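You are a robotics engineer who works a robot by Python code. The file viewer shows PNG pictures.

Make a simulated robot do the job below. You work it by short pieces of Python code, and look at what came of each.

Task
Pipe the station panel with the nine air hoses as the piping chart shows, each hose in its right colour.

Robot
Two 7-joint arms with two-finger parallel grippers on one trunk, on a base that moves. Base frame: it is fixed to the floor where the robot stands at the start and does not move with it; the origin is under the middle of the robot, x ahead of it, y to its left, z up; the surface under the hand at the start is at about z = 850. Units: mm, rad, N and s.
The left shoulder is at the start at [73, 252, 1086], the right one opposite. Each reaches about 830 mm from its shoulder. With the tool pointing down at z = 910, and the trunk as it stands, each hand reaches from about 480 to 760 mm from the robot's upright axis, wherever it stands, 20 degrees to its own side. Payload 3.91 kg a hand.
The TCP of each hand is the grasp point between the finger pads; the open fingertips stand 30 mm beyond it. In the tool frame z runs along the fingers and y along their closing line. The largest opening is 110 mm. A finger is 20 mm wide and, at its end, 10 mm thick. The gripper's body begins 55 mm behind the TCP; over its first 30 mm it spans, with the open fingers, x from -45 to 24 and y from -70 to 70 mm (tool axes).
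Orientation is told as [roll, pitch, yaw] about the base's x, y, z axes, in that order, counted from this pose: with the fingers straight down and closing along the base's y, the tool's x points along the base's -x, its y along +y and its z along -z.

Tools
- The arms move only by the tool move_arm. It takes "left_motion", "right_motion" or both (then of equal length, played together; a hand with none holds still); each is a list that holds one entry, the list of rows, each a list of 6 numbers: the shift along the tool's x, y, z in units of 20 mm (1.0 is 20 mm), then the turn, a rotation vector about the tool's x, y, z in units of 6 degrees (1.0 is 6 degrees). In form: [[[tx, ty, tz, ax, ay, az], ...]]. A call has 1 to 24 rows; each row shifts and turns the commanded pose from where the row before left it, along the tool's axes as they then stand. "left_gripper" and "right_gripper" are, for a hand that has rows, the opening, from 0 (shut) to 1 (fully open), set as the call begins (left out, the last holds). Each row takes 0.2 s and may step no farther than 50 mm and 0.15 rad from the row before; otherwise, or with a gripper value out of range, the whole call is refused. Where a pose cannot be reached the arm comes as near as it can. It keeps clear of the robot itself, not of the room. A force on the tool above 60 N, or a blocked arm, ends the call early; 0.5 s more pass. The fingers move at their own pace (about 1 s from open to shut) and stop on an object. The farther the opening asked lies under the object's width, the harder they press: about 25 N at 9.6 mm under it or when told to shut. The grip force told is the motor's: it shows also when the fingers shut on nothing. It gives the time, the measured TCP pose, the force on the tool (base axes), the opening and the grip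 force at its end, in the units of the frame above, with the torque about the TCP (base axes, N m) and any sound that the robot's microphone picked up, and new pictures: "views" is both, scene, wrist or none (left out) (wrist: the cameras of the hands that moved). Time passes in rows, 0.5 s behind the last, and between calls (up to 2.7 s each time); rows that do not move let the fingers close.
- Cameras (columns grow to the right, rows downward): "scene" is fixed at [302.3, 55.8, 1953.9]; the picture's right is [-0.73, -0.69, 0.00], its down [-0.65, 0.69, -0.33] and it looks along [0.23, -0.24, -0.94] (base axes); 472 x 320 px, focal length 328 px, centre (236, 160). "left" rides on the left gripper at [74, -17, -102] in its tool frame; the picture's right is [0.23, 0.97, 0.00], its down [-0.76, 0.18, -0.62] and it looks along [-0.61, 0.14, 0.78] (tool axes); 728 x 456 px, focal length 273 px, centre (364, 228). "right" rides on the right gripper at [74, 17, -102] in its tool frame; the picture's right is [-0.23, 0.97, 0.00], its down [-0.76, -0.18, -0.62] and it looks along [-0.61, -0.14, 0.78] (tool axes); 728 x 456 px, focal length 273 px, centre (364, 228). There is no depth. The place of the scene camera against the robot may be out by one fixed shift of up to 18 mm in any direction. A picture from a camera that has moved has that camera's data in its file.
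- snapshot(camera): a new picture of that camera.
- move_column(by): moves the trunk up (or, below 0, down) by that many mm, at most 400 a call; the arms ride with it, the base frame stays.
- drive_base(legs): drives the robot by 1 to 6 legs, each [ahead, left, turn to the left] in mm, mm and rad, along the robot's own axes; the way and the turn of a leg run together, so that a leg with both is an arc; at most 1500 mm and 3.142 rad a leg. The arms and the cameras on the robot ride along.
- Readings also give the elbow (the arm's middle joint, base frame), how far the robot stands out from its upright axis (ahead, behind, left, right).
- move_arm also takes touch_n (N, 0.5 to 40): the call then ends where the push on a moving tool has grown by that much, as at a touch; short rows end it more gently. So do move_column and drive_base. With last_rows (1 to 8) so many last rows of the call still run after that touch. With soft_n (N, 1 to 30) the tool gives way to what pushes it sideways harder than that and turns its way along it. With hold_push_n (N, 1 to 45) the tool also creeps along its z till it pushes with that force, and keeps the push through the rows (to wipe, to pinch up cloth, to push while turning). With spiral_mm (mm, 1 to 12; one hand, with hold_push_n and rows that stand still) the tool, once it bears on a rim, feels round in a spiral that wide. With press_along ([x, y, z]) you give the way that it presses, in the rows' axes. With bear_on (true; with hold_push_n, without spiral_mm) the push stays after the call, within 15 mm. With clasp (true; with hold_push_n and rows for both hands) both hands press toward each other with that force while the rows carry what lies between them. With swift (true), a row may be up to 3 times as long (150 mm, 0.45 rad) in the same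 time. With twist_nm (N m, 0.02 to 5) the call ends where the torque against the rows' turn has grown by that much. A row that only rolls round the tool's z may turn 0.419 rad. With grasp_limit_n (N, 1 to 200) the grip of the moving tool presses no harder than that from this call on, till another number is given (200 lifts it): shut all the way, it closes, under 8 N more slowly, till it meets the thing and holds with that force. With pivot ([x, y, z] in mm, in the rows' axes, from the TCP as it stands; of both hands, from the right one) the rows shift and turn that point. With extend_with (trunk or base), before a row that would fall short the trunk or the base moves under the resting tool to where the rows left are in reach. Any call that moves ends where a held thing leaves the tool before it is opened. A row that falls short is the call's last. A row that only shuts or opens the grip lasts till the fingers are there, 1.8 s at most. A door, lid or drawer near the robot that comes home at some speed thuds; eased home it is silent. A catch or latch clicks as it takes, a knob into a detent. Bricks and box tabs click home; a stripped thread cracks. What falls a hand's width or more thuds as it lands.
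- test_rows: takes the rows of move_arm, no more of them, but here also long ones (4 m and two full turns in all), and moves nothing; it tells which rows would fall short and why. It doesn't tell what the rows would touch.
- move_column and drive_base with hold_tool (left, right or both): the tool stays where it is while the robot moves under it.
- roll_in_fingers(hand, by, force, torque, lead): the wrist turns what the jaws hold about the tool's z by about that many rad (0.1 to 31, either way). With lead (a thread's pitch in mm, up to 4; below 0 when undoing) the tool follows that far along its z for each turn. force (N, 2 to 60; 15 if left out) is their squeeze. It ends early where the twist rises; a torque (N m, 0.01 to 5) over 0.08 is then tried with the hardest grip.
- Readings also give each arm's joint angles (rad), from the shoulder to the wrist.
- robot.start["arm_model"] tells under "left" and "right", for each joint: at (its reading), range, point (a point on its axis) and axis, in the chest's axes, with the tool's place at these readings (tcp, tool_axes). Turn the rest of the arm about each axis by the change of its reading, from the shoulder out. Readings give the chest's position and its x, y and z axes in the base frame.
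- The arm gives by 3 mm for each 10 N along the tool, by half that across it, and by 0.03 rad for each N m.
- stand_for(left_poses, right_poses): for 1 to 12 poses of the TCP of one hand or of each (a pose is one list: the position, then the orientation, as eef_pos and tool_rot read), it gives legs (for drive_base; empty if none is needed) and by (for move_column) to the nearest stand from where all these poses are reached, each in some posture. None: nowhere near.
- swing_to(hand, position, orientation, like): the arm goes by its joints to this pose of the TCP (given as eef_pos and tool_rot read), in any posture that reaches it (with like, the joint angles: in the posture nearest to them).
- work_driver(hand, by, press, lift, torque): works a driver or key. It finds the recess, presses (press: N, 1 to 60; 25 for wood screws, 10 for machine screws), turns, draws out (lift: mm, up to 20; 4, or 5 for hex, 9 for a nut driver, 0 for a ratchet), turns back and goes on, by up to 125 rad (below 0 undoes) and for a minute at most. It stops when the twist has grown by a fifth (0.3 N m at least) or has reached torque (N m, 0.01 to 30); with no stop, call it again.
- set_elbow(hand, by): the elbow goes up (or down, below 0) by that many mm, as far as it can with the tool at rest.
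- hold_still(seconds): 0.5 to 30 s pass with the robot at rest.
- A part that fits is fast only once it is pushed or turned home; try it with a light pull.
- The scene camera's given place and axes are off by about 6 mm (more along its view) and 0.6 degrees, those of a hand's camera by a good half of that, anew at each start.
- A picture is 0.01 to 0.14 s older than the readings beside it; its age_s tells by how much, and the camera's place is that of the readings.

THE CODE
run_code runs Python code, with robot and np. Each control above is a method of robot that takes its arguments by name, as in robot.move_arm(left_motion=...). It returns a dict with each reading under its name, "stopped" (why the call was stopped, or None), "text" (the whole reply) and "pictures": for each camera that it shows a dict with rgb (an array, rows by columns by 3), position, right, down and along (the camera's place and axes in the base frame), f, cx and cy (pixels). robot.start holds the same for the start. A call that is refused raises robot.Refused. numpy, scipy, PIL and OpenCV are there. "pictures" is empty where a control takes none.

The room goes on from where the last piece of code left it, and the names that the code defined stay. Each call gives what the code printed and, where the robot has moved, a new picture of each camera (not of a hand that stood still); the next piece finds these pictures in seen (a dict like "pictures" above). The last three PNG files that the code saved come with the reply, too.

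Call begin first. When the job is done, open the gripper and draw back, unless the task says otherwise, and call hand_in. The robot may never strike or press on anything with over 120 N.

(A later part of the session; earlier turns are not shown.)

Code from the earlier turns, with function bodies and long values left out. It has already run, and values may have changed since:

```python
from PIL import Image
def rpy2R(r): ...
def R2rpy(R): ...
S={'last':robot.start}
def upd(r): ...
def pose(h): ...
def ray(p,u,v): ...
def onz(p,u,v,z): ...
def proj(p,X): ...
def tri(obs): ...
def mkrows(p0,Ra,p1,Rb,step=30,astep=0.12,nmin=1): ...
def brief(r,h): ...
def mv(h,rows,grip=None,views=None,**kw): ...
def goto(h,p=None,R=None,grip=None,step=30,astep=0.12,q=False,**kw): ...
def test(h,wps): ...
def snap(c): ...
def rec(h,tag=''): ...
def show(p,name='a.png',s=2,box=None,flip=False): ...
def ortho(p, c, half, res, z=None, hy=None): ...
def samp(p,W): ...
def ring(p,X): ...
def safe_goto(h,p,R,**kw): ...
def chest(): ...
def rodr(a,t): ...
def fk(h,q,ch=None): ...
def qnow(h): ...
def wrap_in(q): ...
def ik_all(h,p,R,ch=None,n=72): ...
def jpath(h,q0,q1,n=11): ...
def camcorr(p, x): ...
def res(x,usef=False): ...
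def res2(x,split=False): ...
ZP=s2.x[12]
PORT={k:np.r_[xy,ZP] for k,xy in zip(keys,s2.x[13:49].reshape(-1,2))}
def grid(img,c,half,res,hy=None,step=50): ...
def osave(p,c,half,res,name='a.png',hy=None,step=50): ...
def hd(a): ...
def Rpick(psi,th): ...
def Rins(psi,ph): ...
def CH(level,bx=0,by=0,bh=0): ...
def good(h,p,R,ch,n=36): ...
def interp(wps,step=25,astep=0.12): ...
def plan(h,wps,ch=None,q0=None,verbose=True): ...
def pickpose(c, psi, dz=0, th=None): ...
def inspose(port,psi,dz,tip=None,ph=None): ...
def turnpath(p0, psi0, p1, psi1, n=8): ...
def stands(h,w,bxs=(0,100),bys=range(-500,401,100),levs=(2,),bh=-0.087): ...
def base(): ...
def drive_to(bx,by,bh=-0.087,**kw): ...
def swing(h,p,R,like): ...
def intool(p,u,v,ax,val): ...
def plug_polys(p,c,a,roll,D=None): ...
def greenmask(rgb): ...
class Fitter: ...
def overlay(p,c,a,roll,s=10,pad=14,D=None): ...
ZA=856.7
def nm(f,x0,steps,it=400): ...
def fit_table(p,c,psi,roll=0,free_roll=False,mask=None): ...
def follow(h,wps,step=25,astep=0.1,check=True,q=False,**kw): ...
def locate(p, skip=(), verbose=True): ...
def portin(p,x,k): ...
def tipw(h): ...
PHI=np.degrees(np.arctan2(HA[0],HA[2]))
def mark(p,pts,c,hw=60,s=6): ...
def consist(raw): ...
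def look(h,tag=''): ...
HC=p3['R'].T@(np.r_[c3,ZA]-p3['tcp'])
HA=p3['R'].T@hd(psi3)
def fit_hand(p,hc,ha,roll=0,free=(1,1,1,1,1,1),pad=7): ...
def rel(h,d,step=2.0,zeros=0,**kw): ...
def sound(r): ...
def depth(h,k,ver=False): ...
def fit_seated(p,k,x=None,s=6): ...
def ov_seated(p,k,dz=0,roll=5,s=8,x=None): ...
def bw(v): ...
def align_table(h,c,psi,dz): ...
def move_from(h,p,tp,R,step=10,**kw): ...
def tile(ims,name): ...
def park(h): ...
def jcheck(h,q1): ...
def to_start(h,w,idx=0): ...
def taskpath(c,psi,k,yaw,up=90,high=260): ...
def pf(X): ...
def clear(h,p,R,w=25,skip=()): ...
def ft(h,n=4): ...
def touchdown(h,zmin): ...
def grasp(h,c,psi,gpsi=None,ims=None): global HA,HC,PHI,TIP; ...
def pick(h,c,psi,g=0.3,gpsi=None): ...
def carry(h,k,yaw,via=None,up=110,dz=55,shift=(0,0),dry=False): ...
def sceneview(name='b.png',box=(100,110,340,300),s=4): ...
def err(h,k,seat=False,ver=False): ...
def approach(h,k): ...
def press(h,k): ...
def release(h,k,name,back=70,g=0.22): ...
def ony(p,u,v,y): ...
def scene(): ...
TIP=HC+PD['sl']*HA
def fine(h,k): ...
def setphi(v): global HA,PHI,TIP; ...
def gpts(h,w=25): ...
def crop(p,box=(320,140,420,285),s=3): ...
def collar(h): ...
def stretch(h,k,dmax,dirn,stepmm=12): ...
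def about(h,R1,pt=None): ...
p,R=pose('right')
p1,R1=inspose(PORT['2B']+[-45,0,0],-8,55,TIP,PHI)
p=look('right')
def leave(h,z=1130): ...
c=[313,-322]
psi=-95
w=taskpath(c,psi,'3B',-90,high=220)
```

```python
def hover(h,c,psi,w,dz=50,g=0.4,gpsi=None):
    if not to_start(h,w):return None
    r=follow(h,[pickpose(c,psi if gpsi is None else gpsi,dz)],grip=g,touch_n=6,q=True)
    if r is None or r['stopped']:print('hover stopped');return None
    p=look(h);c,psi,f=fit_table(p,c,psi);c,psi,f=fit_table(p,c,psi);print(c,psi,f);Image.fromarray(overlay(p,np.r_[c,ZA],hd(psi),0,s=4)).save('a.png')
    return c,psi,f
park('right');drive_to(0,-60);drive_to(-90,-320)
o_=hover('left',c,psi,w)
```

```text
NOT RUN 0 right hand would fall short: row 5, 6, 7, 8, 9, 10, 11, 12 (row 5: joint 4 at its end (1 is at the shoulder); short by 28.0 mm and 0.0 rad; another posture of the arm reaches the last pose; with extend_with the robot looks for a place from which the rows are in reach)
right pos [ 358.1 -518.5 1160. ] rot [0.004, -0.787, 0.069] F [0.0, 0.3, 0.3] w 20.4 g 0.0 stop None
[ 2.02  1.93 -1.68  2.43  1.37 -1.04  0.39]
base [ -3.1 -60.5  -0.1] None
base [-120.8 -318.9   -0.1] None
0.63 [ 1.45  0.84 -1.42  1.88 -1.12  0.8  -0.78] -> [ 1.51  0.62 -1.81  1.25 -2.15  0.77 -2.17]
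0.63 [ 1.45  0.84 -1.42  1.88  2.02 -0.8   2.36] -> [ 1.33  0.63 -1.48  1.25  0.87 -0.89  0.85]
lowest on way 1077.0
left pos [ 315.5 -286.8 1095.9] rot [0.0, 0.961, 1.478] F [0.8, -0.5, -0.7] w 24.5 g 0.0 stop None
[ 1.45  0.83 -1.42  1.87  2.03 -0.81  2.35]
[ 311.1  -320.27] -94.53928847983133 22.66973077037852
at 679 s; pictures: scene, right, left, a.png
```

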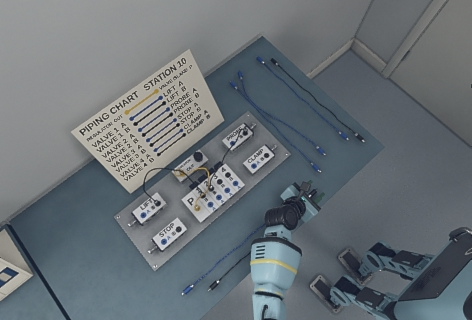

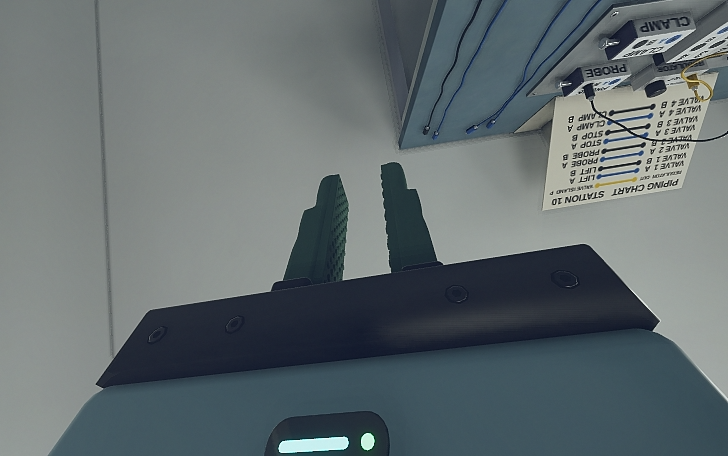

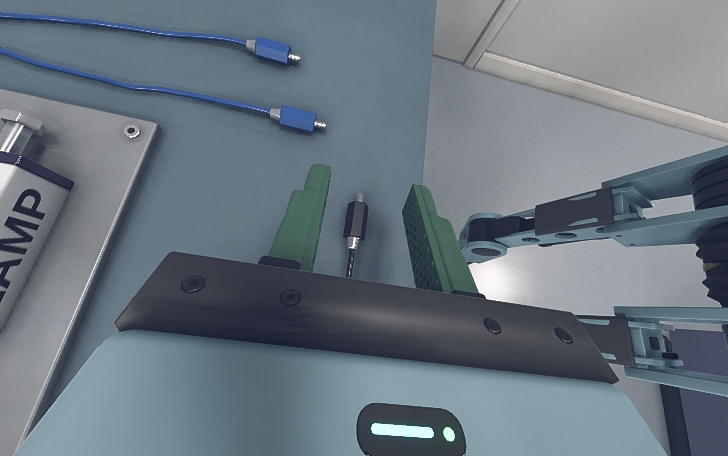

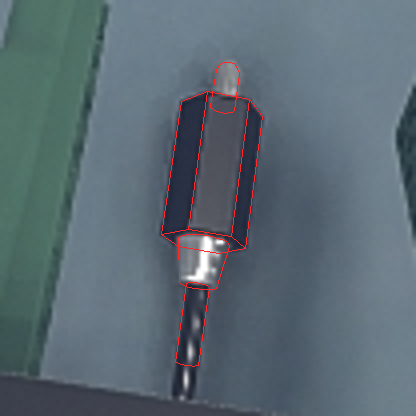

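```python
def carry(h,k,pi,via=None,up=110,dz=55,shift=(0,0),back=45,yaw=None,dry=False):
    p,R=pose(h);psi=np.degrees(np.arctan2(R[1,2],R[0,2]))
    if yaw is None:yaw=(pi-(psi+180)+180)%360-180
    p0=np.r_[p[:2]+np.array(shift),max(p[2],pickpose([0,0],psi,up)[0][2])];p1,R1=inspose(PORT[k]-hd(pi)*back,pi,dz,TIP,PHI)
    w=turnpath(p0,psi,p1,yaw);w[-1]=(p1,R1)
    if via is not None:
        n=len(w)-1;w=[(pp+np.array(via)*np.sin(np.pi*i/n),RR) for i,(pp,RR) in enumerate(w)]
    cl=[min(v for v in clear(h,pp,RR,15).values()) for pp,RR in w];print('yaw',round(yaw),'min clearance',min(cl),'ins',clear(h,*inspose(PORT[k],pi,-9.4,TIP,PHI),21))
    if dry or min(cl)[0]<5:return None
    S['pi']=pi
    r=follow(h,w,touch_n=6)
    return r is not None and not r['stopped']
def enter(h,k,back=30):
    r=follow(h,[inspose(PORT[k]-hd(S['pi'])*back,S['pi'],14,TIP,PHI)],step=8,touch_n=5,q=True)
    if r is None or r['stopped']:print('enter stopped');return None
    return approach(h,k)
def softphi():
    if abs(PHI-35)<3.5:setphi(35+(PHI-35)*0.3)
c,psi,_=o_
if pick('left',c,psi,g=0.28):
    softphi();carry('left','3B',-6,up=90,shift=(10,20),via=(-10,0,10))
    p=look('left');show(p,'c.png',2,(0,0,728,300),flip=True);sceneview()
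```

```text
fit [ 311.11 -320.2 ] -94.4 22.2 {'finger': (122.6, 'plate'), 'body': (20.3, 'table'), 'cam': (129.8, 'table')}
fit [ 311.58 -320.91] -94.5 23.0
touch [0.35, 0.43, 1.49] z 876.3 hc [ 4.67 -0.2  40.9 ] -94.8
width 14.6 24.5 HC [ 4.44 -0.47 39.91] [0.57 0.   0.82]
in hand [ 4.31 -0.57 40.27 35.46 -0.22  1.27] 31.6 None
yaw -91 min clearance (55.3, 'plug2B') ins {'finger': (5.0, 'island'), 'body': (61.0, 'plug2B'), 'cam': (89.9, 'island')}
left pos [ 495.5 -104.7  993.9] rot [0.003, -0.614, -0.105] F [-0.4, 0.4, 0.7] w 14.6 g 24.5 stop None
at 707 s; pictures: scene, left, a.png, c.png, b.png
```

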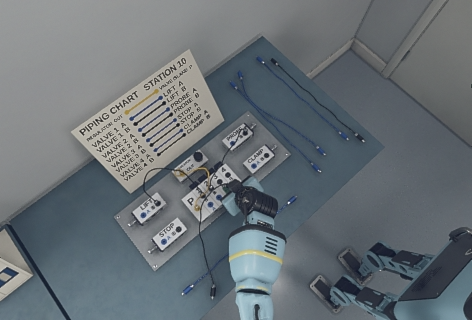

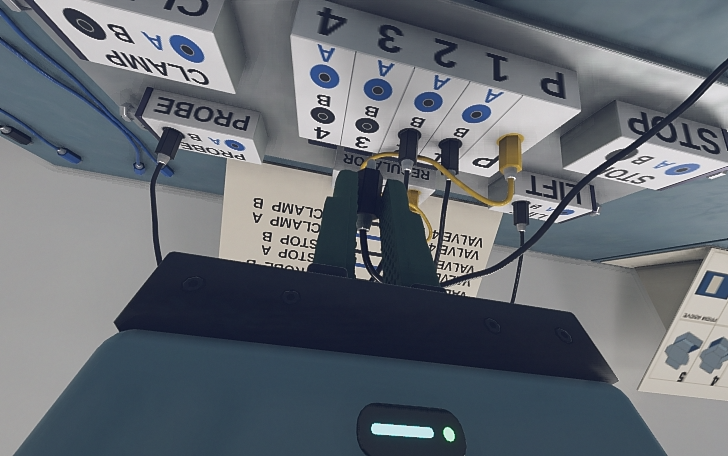

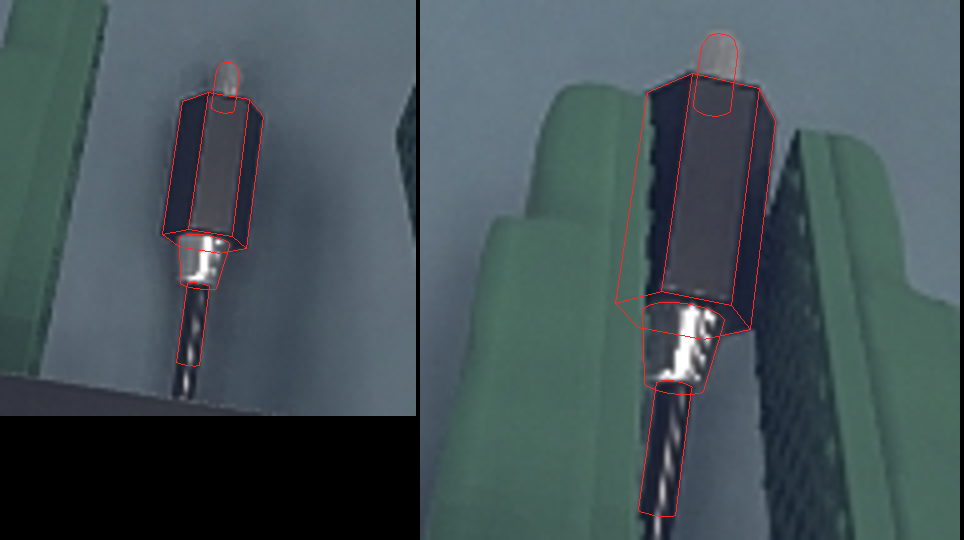

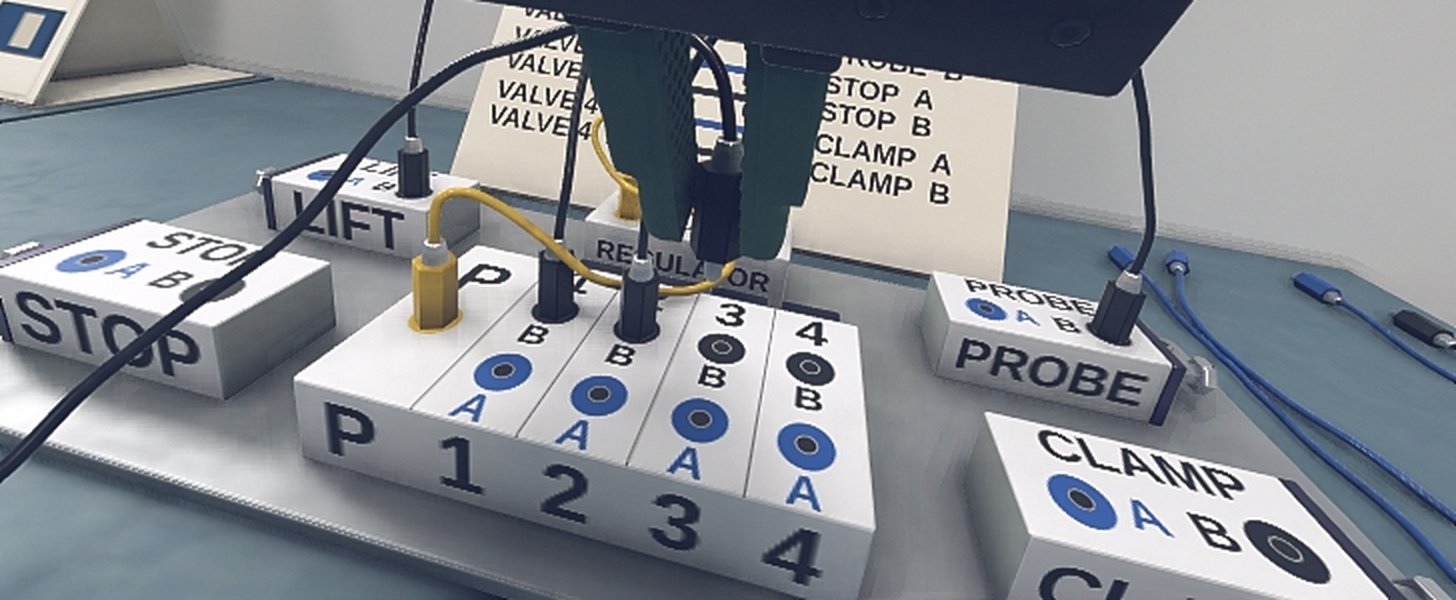

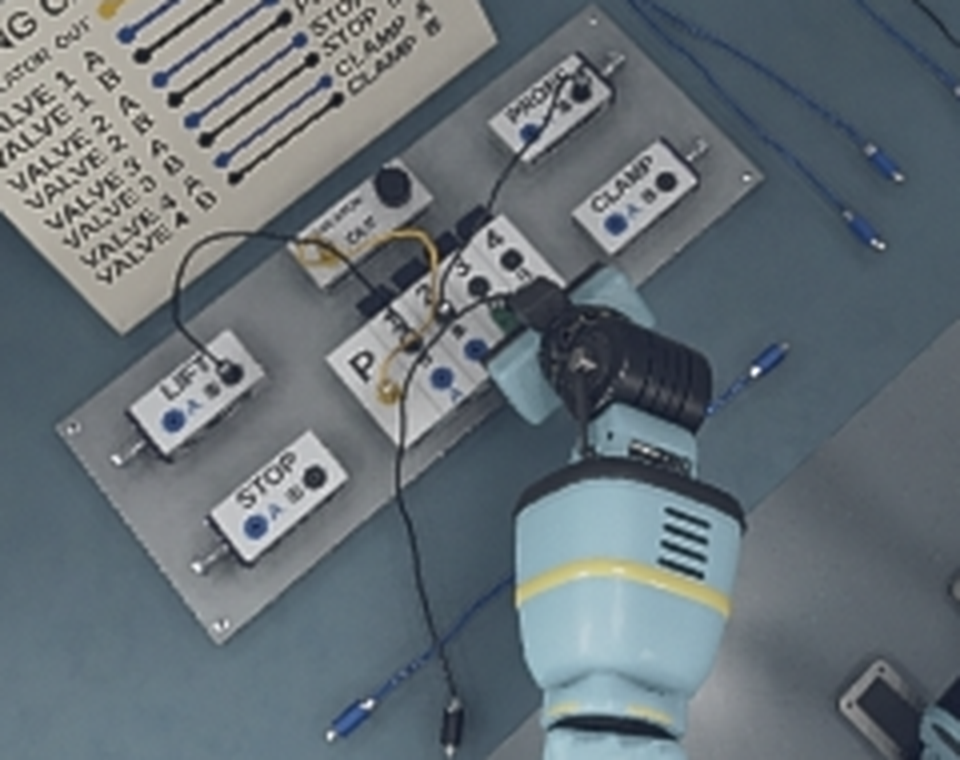

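```python
if enter('left','3B',back=20) and press('left','3B'):
    release('left','3B','K2',g=0.19);leave('left')
    sceneview()
```

```text
rings ['1A', '2A', '3A', '3B', '4B', '4A', 'CLAMPA'] d [-0.81 -0.9  -0.64] rot [0.0003, -0.0002, 0.0008] rms 0.02
rings ['1A', '2A', '3A', '3B', '4B', '4A', 'CLAMPA'] d [-0.39 -0.24 -0.09] rot [-0.0001, -0.0001, 0.0006] rms 0.04
d [ 0.37 -0.07 15.11]
rings ['1A', '2A', '3A', '3B', '4B', '4A', 'CLAMPA'] d [-0.43 -0.43  0.2 ] rot [0.0011, -0.0001, -0.0003] rms 0.03
d [-0.77 -0.3   4.62]
d [-0.02  0.37  4.56]
dz -9.6 F [-0.09  0.09  3.32] d [ 0.32  0.15 -2.73] [] 
dz -8 F [-2.32  1.71 11.98] d [ 0.37  0.12 -5.7 ] [] 
dz -3 F [-1.27  0.35  9.18] d [ 0.45  0.09 -9.46] ['heard: snap'] 
dz -3 F [-1.78  0.78 15.27] d [ 0.5   0.07 -9.54] [] 
unloaded [ 0.07 -0.23  0.98] [ 0.41  0.05 -9.58]
left pos [ 500.1 -104.6  984.3] rot [-0.007, -0.622, -0.1] F [0.3, 0.5, -0.4] w 20.7 g 0.1 stop None
left pos [ 411.9  -95.3 1129.9] rot [-0.007, -0.621, -0.099] F [-0.3, -0.2, 0.1] w 20.7 g 0.0 stop None
at 741 s; pictures: scene, left, a.png, b.png
```

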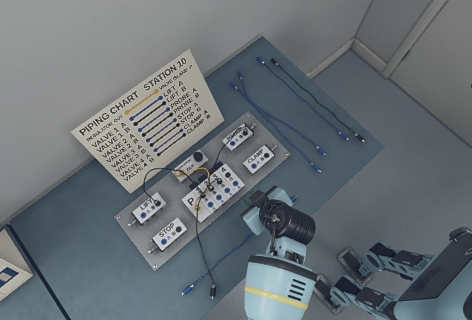

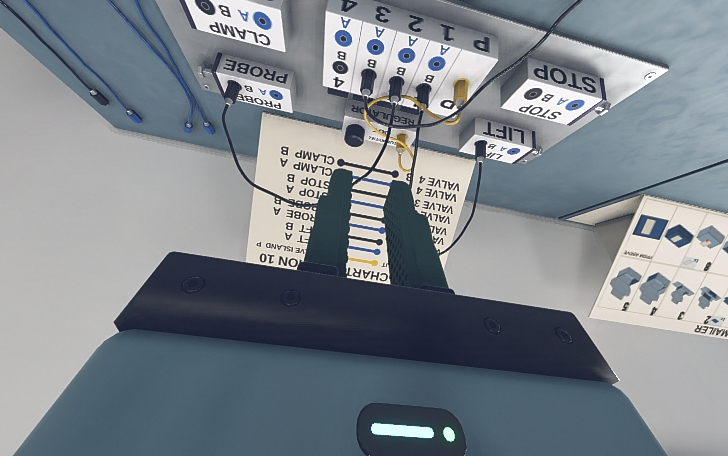

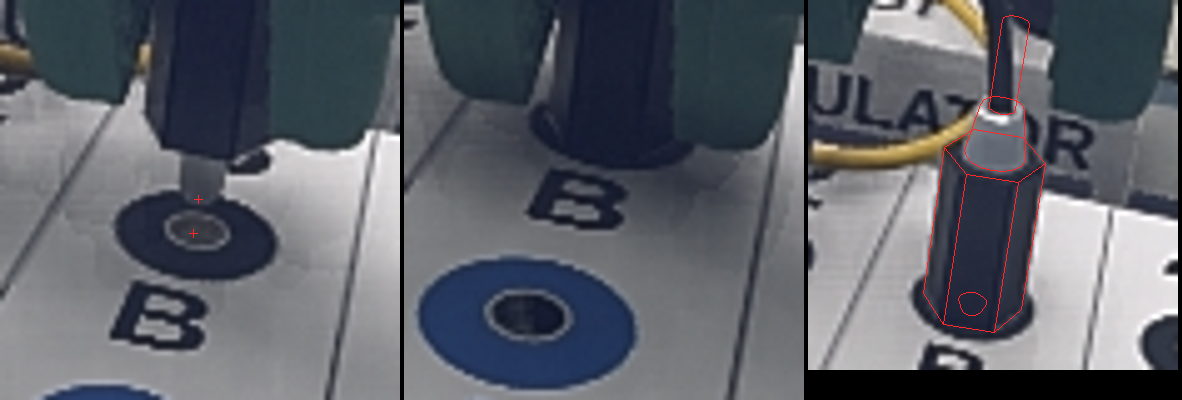

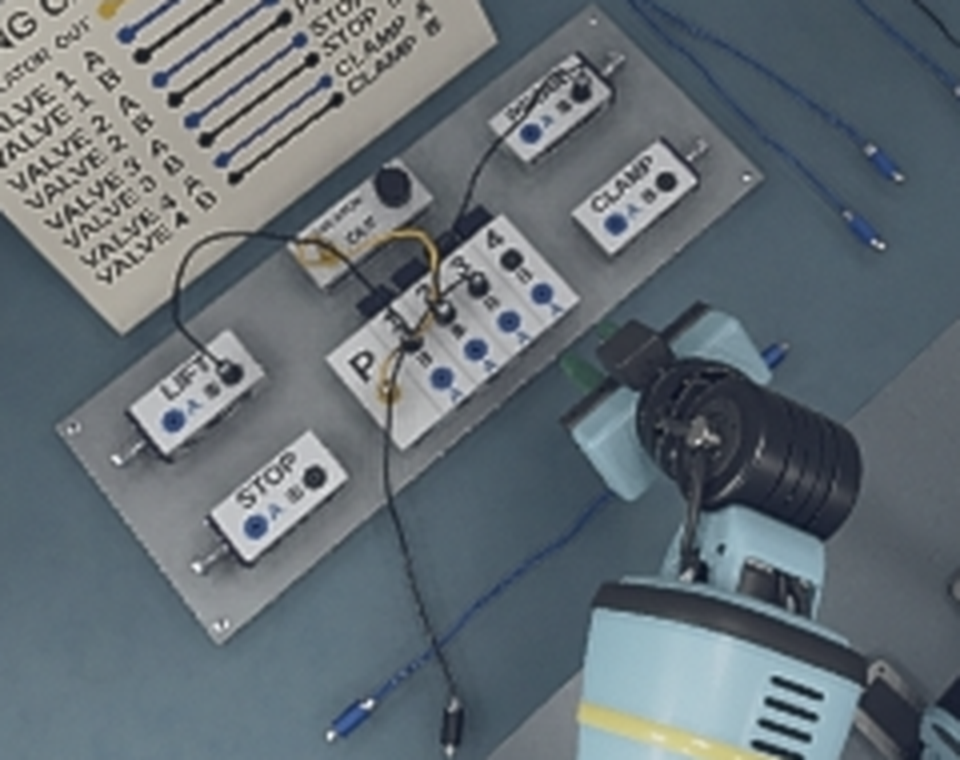

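```python
def from_scene(front,rear,box=(100,110),s=4):
    s_=scene();a=onz(s_,box[0]+front[0]/s,box[1]+front[1]/s,ZA);b=onz(s_,box[0]+rear[0]/s,box[1]+rear[1]/s,ZA)
    return a[:2],np.degrees(np.arctan2(*(a-b)[1::-1]))
c,psi=from_scene((451,742),(455,698));print(c,psi)
w=taskpath(c,psi,'STOPB',-50-(psi-180),high=220)
for h in('left','right'):print('  ',h,stands(h,w,bxs=(-50,0,50,100),bys=range(-300,601,100))[:3])
```

```text
[329.83 156.96] 129.15460705495593
   left [(np.float64(0.3), 2, 100, 0, [2.1, 0.2, -2.2, 2.0, -0.7, 1.7, -2.6]), (np.float64(0.24), 2, 50, 0, [2.2, 0.1, -2.3, 1.8, -0.7, 1.7, -2.8]), (np.float64(0.23), 2, 100, -100, [2.2, 0.5, -2.3, 2.1, 2.2, -1.8, 0.5])]
   right [(np.float64(0.52), 2, -50, 300, [1.8, 0.7, -1.9, 1.6, -0.5, 1.4, -1.8]), (np.float64(0.49), 2, 0, 400, [1.8, 1.0, -1.9, 1.7, -0.6, 1.5, -1.8]), (np.float64(0.48), 2, 0, 300, [1.4, 0.8, -1.3, 1.8, 2.3, -1.5, 1.7])]
at 741 s; pictures: none, as the robot has not moved
```

```python
park('left');drive_to(-30,320)
print(clear('right',*pickpose(c,psi),31))
o_=hover('right',c,psi,w)
```

```text
base [  0.9  317.1   -0.11] None
{'finger': (103.2, 'plate'), 'body': (20.3, 'table'), 'cam': (129.8, 'table')}
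0.51 [ 1.75  0.78 -1.82  1.65 -0.56  1.4  -1.71] -> [ 1.59  0.28 -1.97  1.38 -2.18  1.38 -1.07]
0.47 [ 1.49  0.79 -1.45  1.65  2.39 -1.52  1.59] -> [ 1.59  0.28 -1.97  1.38  0.96 -1.38  2.08]
lowest on way 1071.0
right pos [ 352.6  130.4 1096.3] rot [0.007, 0.959, -0.882] F [-0.9, 1.0, 0.2] w 20.4 g 0.1 stop None
[ 1.46  0.79 -1.41  1.65  2.37 -1.53  1.6 ]
[329.19 155.28] 128.86921145375635 25.690074214703454
at 762 s; pictures: scene, right, left, a.png
```

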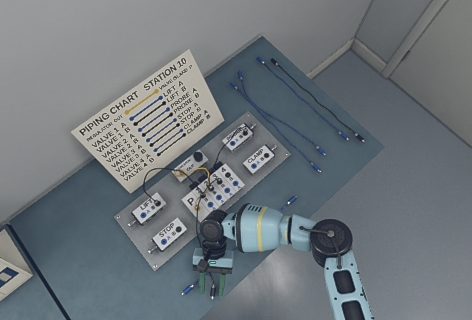

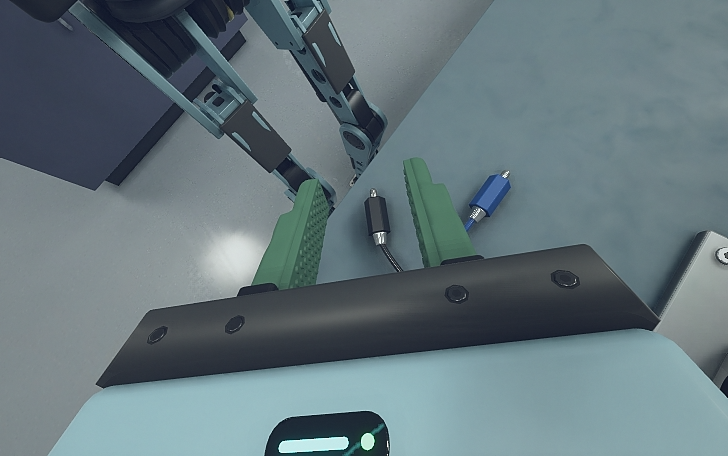

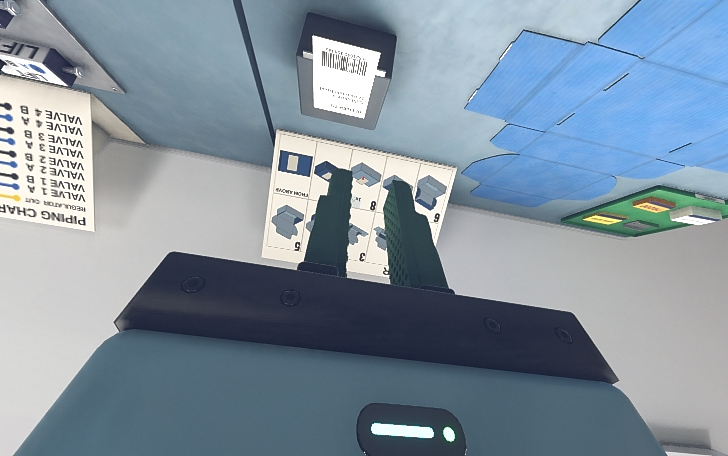

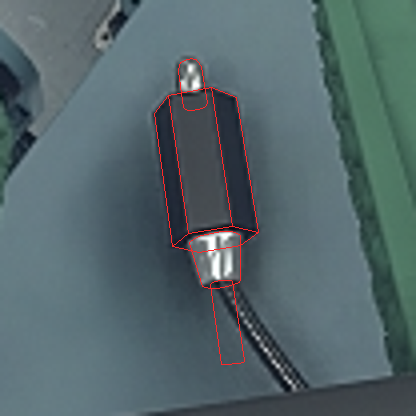

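```python
c,psi,_=o_
if pick('right',c,psi,g=0.28):
    softphi();carry('right','STOPB',-50,up=100,shift=(20,-15),via=(-15,10,0),back=25)
    p=look('right');show(p,'c.png',2,(0,0,728,300),flip=True);sceneview()
```

```text
fit [329.16 155.31] 129.0 26.0 {'finger': (103.9, 'plate'), 'body': (20.3, 'table'), 'cam': (129.8, 'table')}
fit [328.12 155.97] 128.7 24.3
touch [0.05, -0.62, 3.09] z 875.5 hc [ 5.1  -0.19 40.06] 129.1
width 14.3 25.0 HC [ 3.68 -0.69 41.59] [ 0.57 -0.01  0.82]
in hand [ 3.62 -0.69 41.5  35.04 -0.15  1.79] 37.1 None
yaw 1 min clearance (70.2, 'STOP') ins {'finger': (5.8, 'STOP'), 'body': (67.4, 'STOP'), 'cam': (89.7, 'STOP')}
right pos [516.4 122.8 991.7] rot [0.0, -0.612, -0.871] F [0.3, 0.4, 0.1] w 14.4 g 25.0 stop None
at 785 s; pictures: scene, right, a.png, c.png, b.png
```

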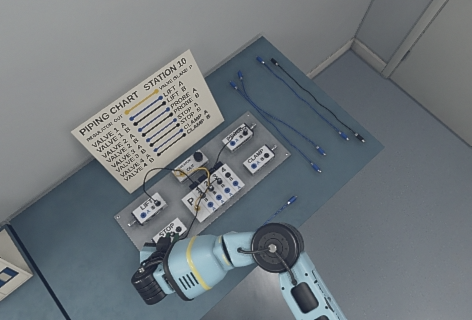

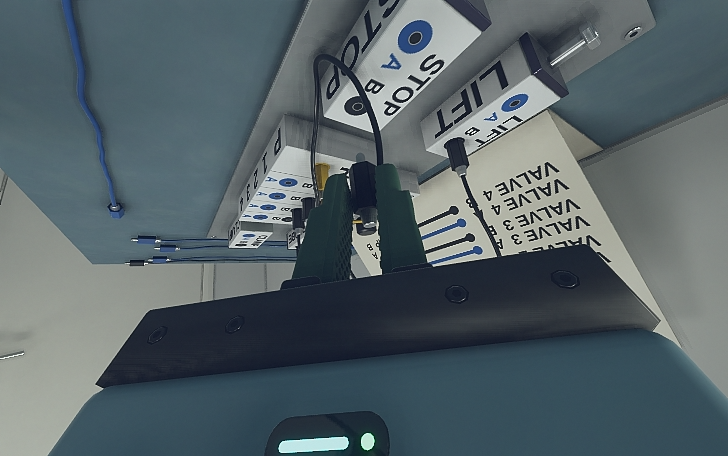

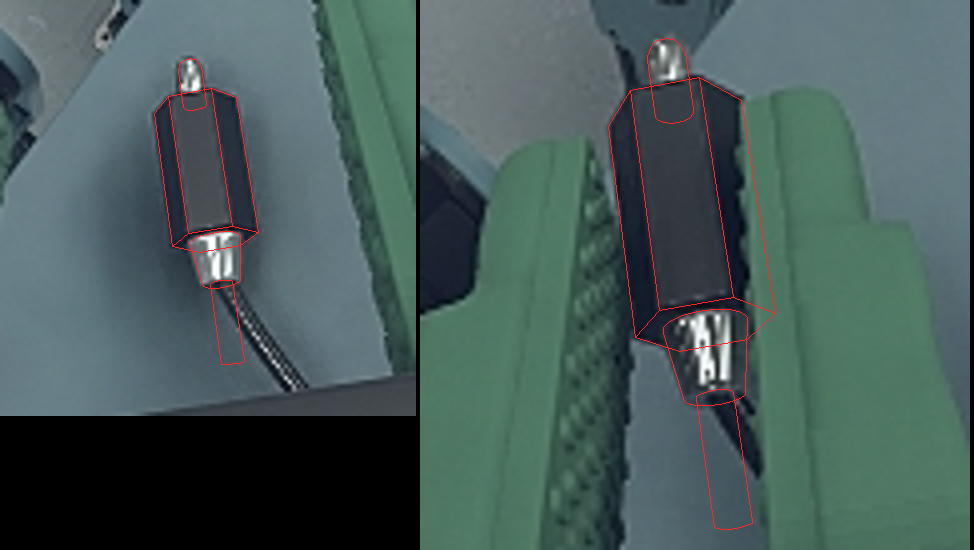

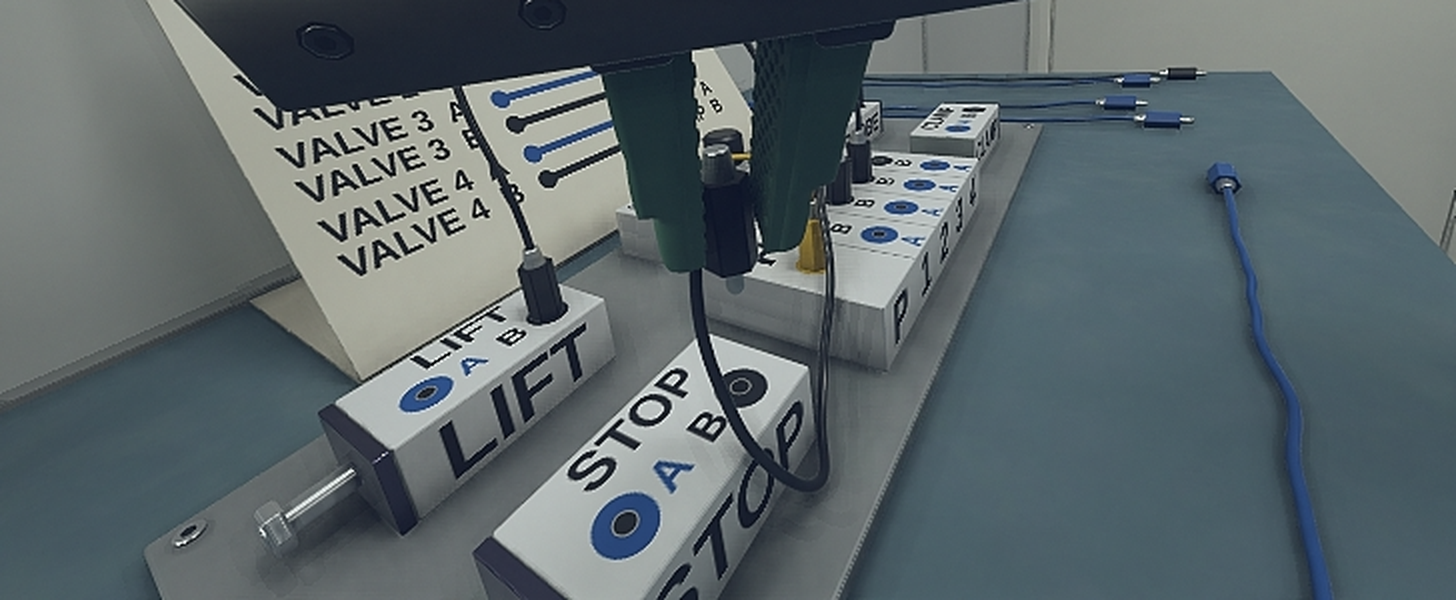

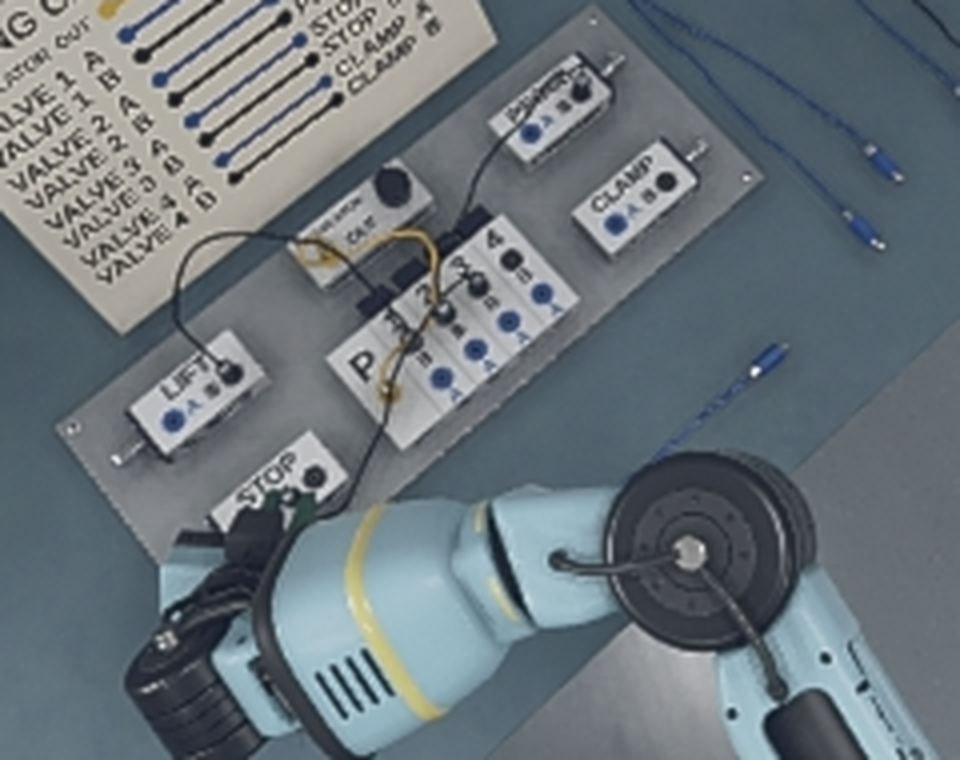

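```python
def colpose(cpos,psi,th):
    R=Rpick(psi,th);return np.array(cpos,float)-R@(HC-34*HA),R
def unflip(h,k,dirn,D,z=1000,th=66,yaw=None):
    dz=z-(ZP+34);cp=PORT[k]+hd(dirn)*np.sqrt(D*D-dz*dz);cp[2]=z
    p,R=pose(h);pi=np.degrees(np.arctan2(R[1,2],R[0,2]))
    if yaw is None:yaw=(pi-(dirn+180)+180)%360-180
    w=turnpath(colpose(cp,dirn,55)[0],dirn,p,yaw)[::-1][1:]+[colpose(cp,dirn,th)]
    return follow(h,w,touch_n=4)
unflip('right','3B',112,335)
stretch('right','3B',380,hd(112),10)
```

```text
right pos [ 444.3  186.3 1020.6] rot [-0.009, 1.155, -1.198] F [-0.3, 0.1, -0.6] w 14.3 g 24.7 stop None
[-0.1   0.27 -0.15] None 344.0
[ 0.    0.33 -0.05] None 355.0
[-0.06 -0.11 -0.11] None 365.0
[-0.15  0.29 -0.17] None 372.0
[-0.13 -0.06 -0.01] None 381.0
at 801 s; pictures: scene, right, a.png
```

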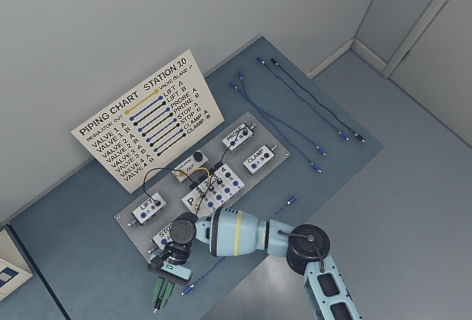

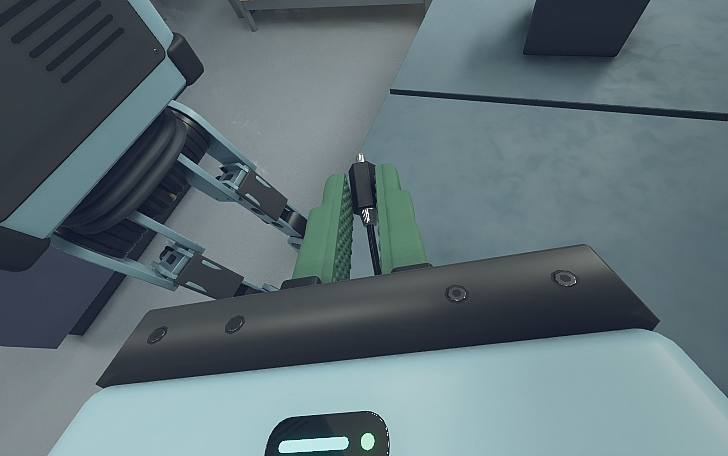

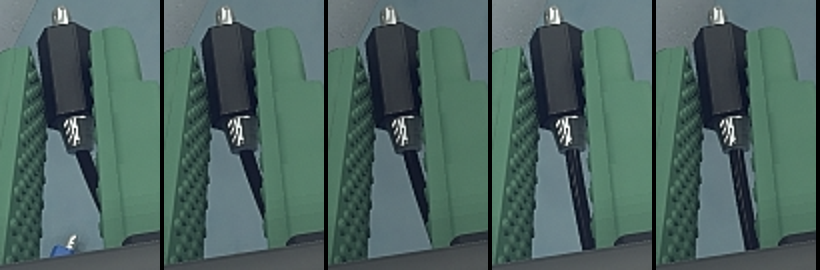

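```python
p,R=pose('right');psi=np.degrees(np.arctan2(R[1,2],R[0,2]))
follow('right',[(p-hd(psi)*50+[0,0,5],Rpick(psi,55))],touch_n=5,q=True)
carry('right','STOPB',-55,up=100,back=25)
p=look('right');show(p,'c.png',2,(0,0,728,300),flip=True);sceneview()
```

```text
yaw 13 min clearance (70.2, 'STOP') ins {'finger': (5.8, 'STOP'), 'body': (67.4, 'STOP'), 'cam': (85.5, 'STOP')}
right pos [520.6 125.5 993.7] rot [0.005, -0.608, -0.962] F [-0.2, -0.2, -0.1] w 14.4 g 25.6 stop None
at 809 s; pictures: scene, right, c.png, b.png
```

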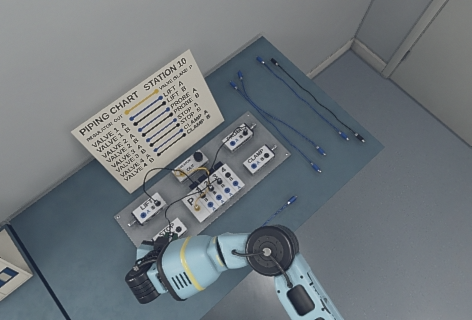

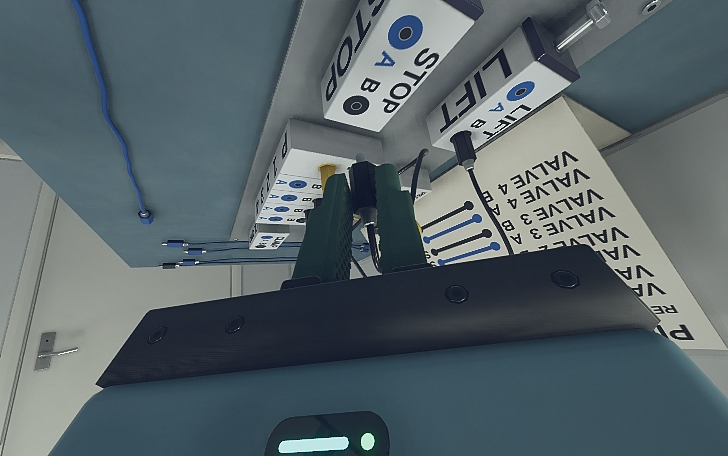

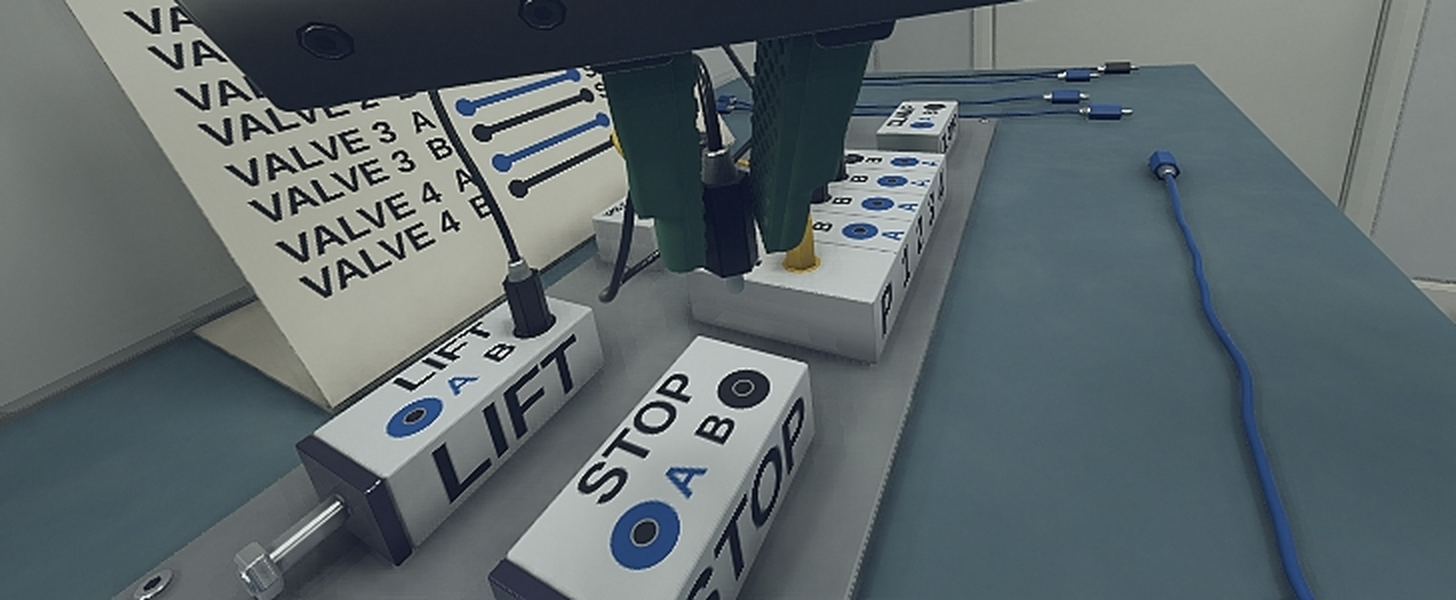

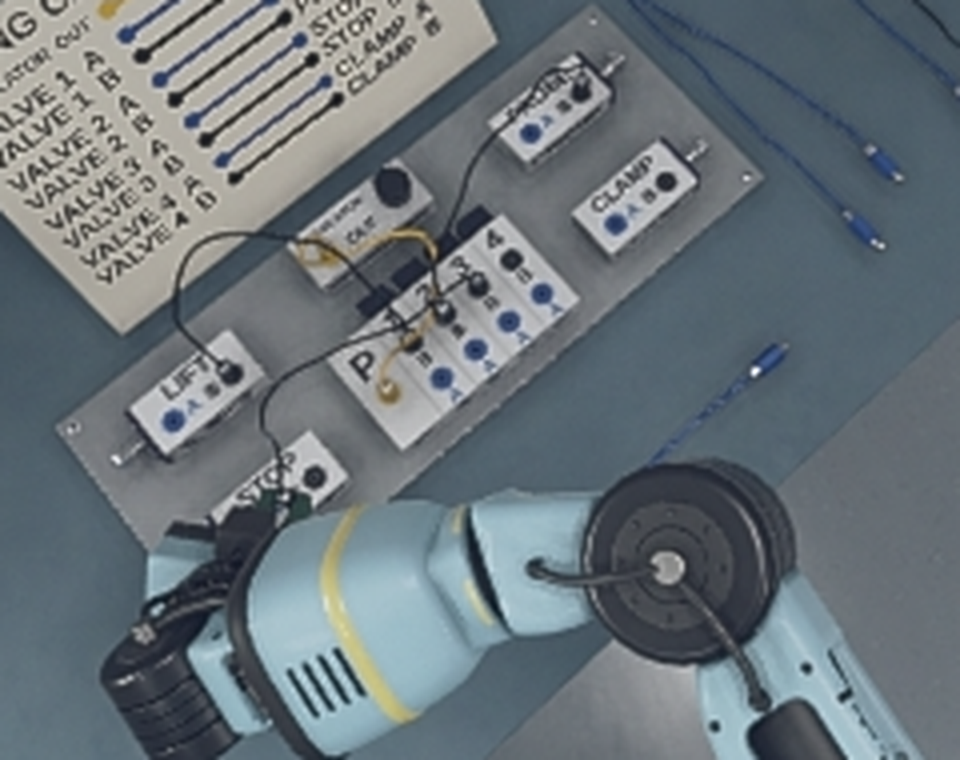

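```python
if enter('right','STOPB',back=10) and press('right','STOPB'):
    release('right','STOPB','K2',g=0.22);leave('right')
    sceneview()
c=[817,-427.5];psi=-4
print(clear('right',*pickpose(c,psi),31))
for pi in(-5,20):
    w=taskpath(c,psi,'PROBEA',pi-(psi+180),high=200);print(pi,clear('right',*inspose(PORT['PROBEA'],pi,-9.4)))
    for h in('left','right'):print('  ',h,stands(h,w,bxs=(100,130),bys=range(-800,101,100),levs=(1,2))[:3])
```

```text
rings ['1A', '3A', 'STOPA', 'STOPB', 'CLAMPA', 'LIFTA'] d [-0.33  1.36 -0.02] rot [0.0007, -0.0001, 0.0008] rms 0.06
rings ['1A', '2A', '3A', 'STOPA', 'STOPB', 'LIFTA'] d [-0.1   1.22  0.  ] rot [0.0005, -0.0004, -0.0003] rms 0.05
d [ 0.24 -0.9  14.45]
rings ['2A', '3A', 'STOPA', 'STOPB', '4A'] d [-0.53  1.12 -0.38] rot [0.0005, -0.0002, -0.0001] rms 0.04
d [-0.51 -0.07  5.05]
dz -10.0 F [ 1.21 -1.59  3.59] d [ 0.09 -0.23 -2.6 ] [] 
dz -8 F [ 0.38 -2.69  8.57] d [ 0.33 -0.5  -8.38] [] 
dz -3 F [ 0.48 -2.55 11.76] d [-0.35  0.09 -9.17] ['heard: snap'] 
dz -3 F [-0.98 -3.27 17.68] d [ 0.19 -0.35 -9.73] [] 
unloaded [ 1.38 -2.25  1.32] [ 0.14 -0.28 -9.77]
right pos [509.3 140.1 983.8] rot [0.003, -0.606, -0.961] F [0.1, -0.6, -0.3] w 24.8 g 0.1 stop None
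right pos [ 458.8  212.8 1130.1] rot [0.003, -0.605, -0.964] F [0.0, 0.4, 0.6] w 24.8 g 0.0 stop None
{'finger': (64.1, 'plate'), 'body': (20.3, 'table'), 'cam': (126.3, 'wall')}
-5 {'finger': (4.9, 'PROBE'), 'body': (59.8, 'plugPROBEB'), 'cam': (53.3, 'CLAMP')}
   left [(np.float64(0.32), 1, 100, -400, [2.2, 0.2, -1.9, 1.3, -2.2, 1.0, 1.4]), (np.float64(0.3), 2, 100, -500, [1.8, 0.3, -2.0, 1.1, -2.3, 0.8, 1.4]), (np.float64(0.26), 2, 130, -700, [1.0, -0.1, 0.5, 1.3, -0.1, -1.2, 2.7])]
   right [(np.float64(0.55), 2, 130, -100, [1.6, 0.7, -1.6, 1.4, 0.7, -0.8, -2.1]), (np.float64(0.52), 2, 100, 0, [1.7, 0.7, -1.8, 1.1, 1.0, -0.5, -2.3]), (np.float64(0.47), 1, 130, -200, [2.0, 0.6, -1.6, 1.6, 0.7, -1.1, -1.9])]
20 {'finger': (4.9, 'PROBE'), 'body': (44.4, 'plugPROBEB'), 'cam': (52.4, 'CLAMP')}
   left [(np.float64(0.37), 1, 130, -800, [1.7, 1.0, -1.1, 1.5, -2.2, 0.9, 0.5]), (np.float64(0.36), 1, 100, -800, [2.0, 1.0, -1.6, 1.3, -2.0, 0.7, 0.6]), (np.float64(0.33), 1, 100, -400, [2.2, 0.2, -1.9, 1.3, -2.2, 1.0, 1.4])]
   right [(np.float64(0.55), 2, 130, -100, [1.6, 0.7, -1.6, 1.4, 0.7, -0.8, -2.1]), (np.float64(0.52), 2, 100, 0, [1.7, 0.7, -1.8, 1.1, 1.0, -0.5, -2.3]), (np.float64(0.5), 2, 100, -100, [1.6, 0.6, -1.7, 1.2, 0.8, -0.7, -2.1])]
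at 842 s; pictures: scene, right, a.png, b.png
```

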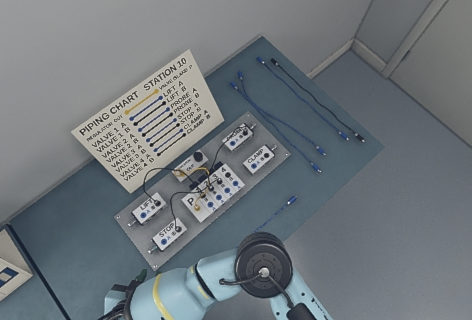

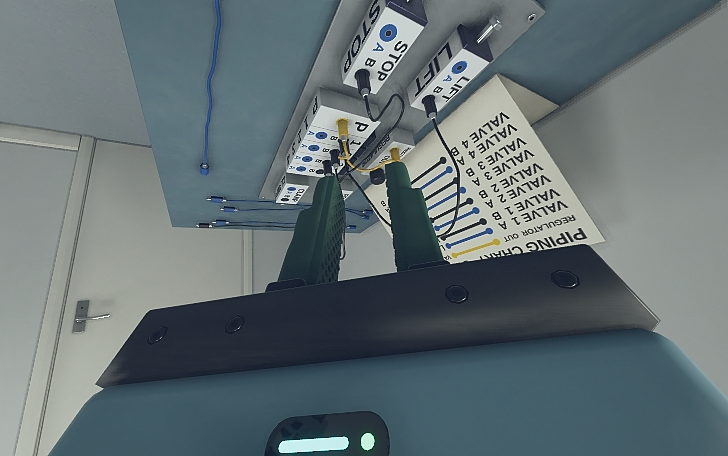

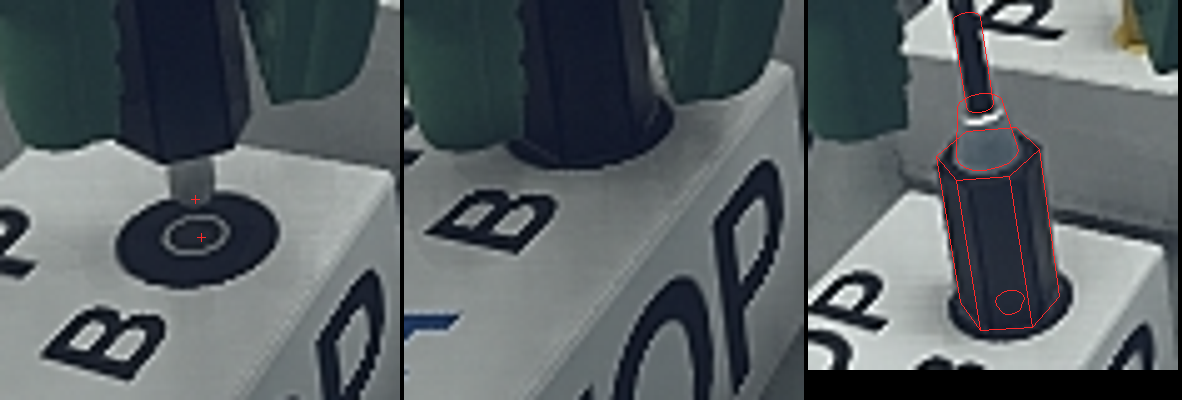

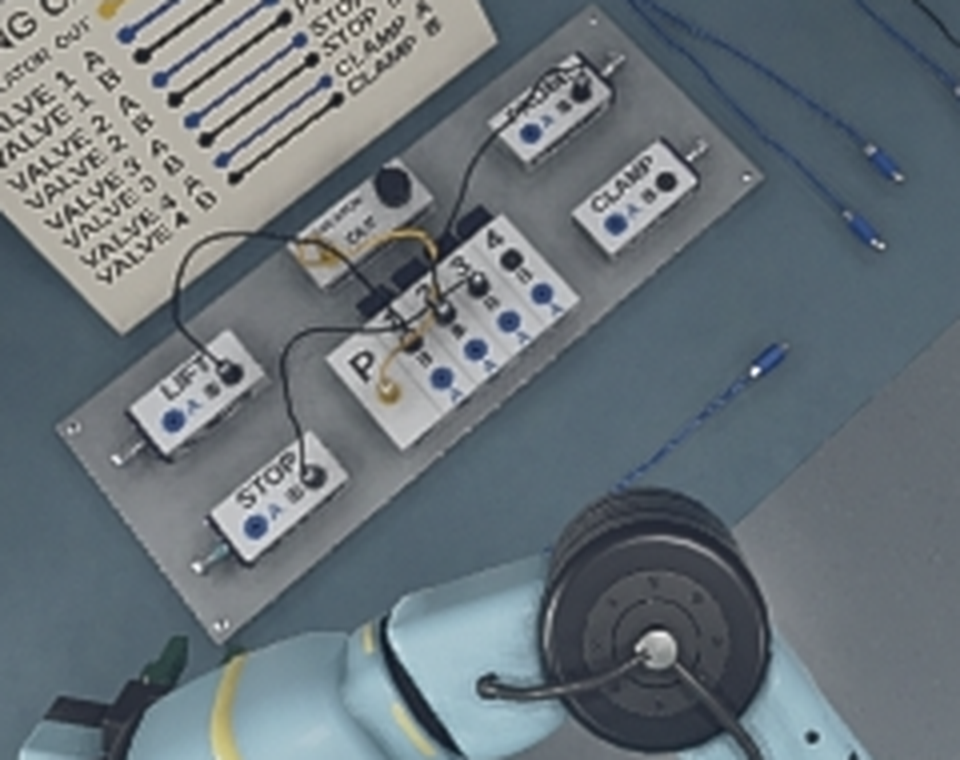

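```python
park('right');drive_to(0,-100);drive_to(105,-100,touch_n=10)
w=taskpath(c,psi,'PROBEA',15-(psi+180),high=200)
o_=hover('right',c,psi,w)
```

```text
base [ -4.8  -97.6   -0.11] None
base [  96.4  -101.5    -0.09] None
0.47 [ 1.61  0.59 -1.69  1.19  0.79 -0.7  -2.12] -> [ 1.09  0.52 -1.3   1.67  0.63 -1.13  0.83]
lowest on way 1058.0
right pos [ 780.5 -425.5 1089.1] rot [0.001, 0.97, 3.073] F [-0.6, 1.0, -0.6] w 24.8 g 0.0 stop None
[ 1.62  0.6  -1.68  1.22  0.78 -0.71 -2.12]
[ 814.51 -428.31] -5.612860595659962 20.14390000609647
at 867 s; pictures: scene, right, left, a.png
```

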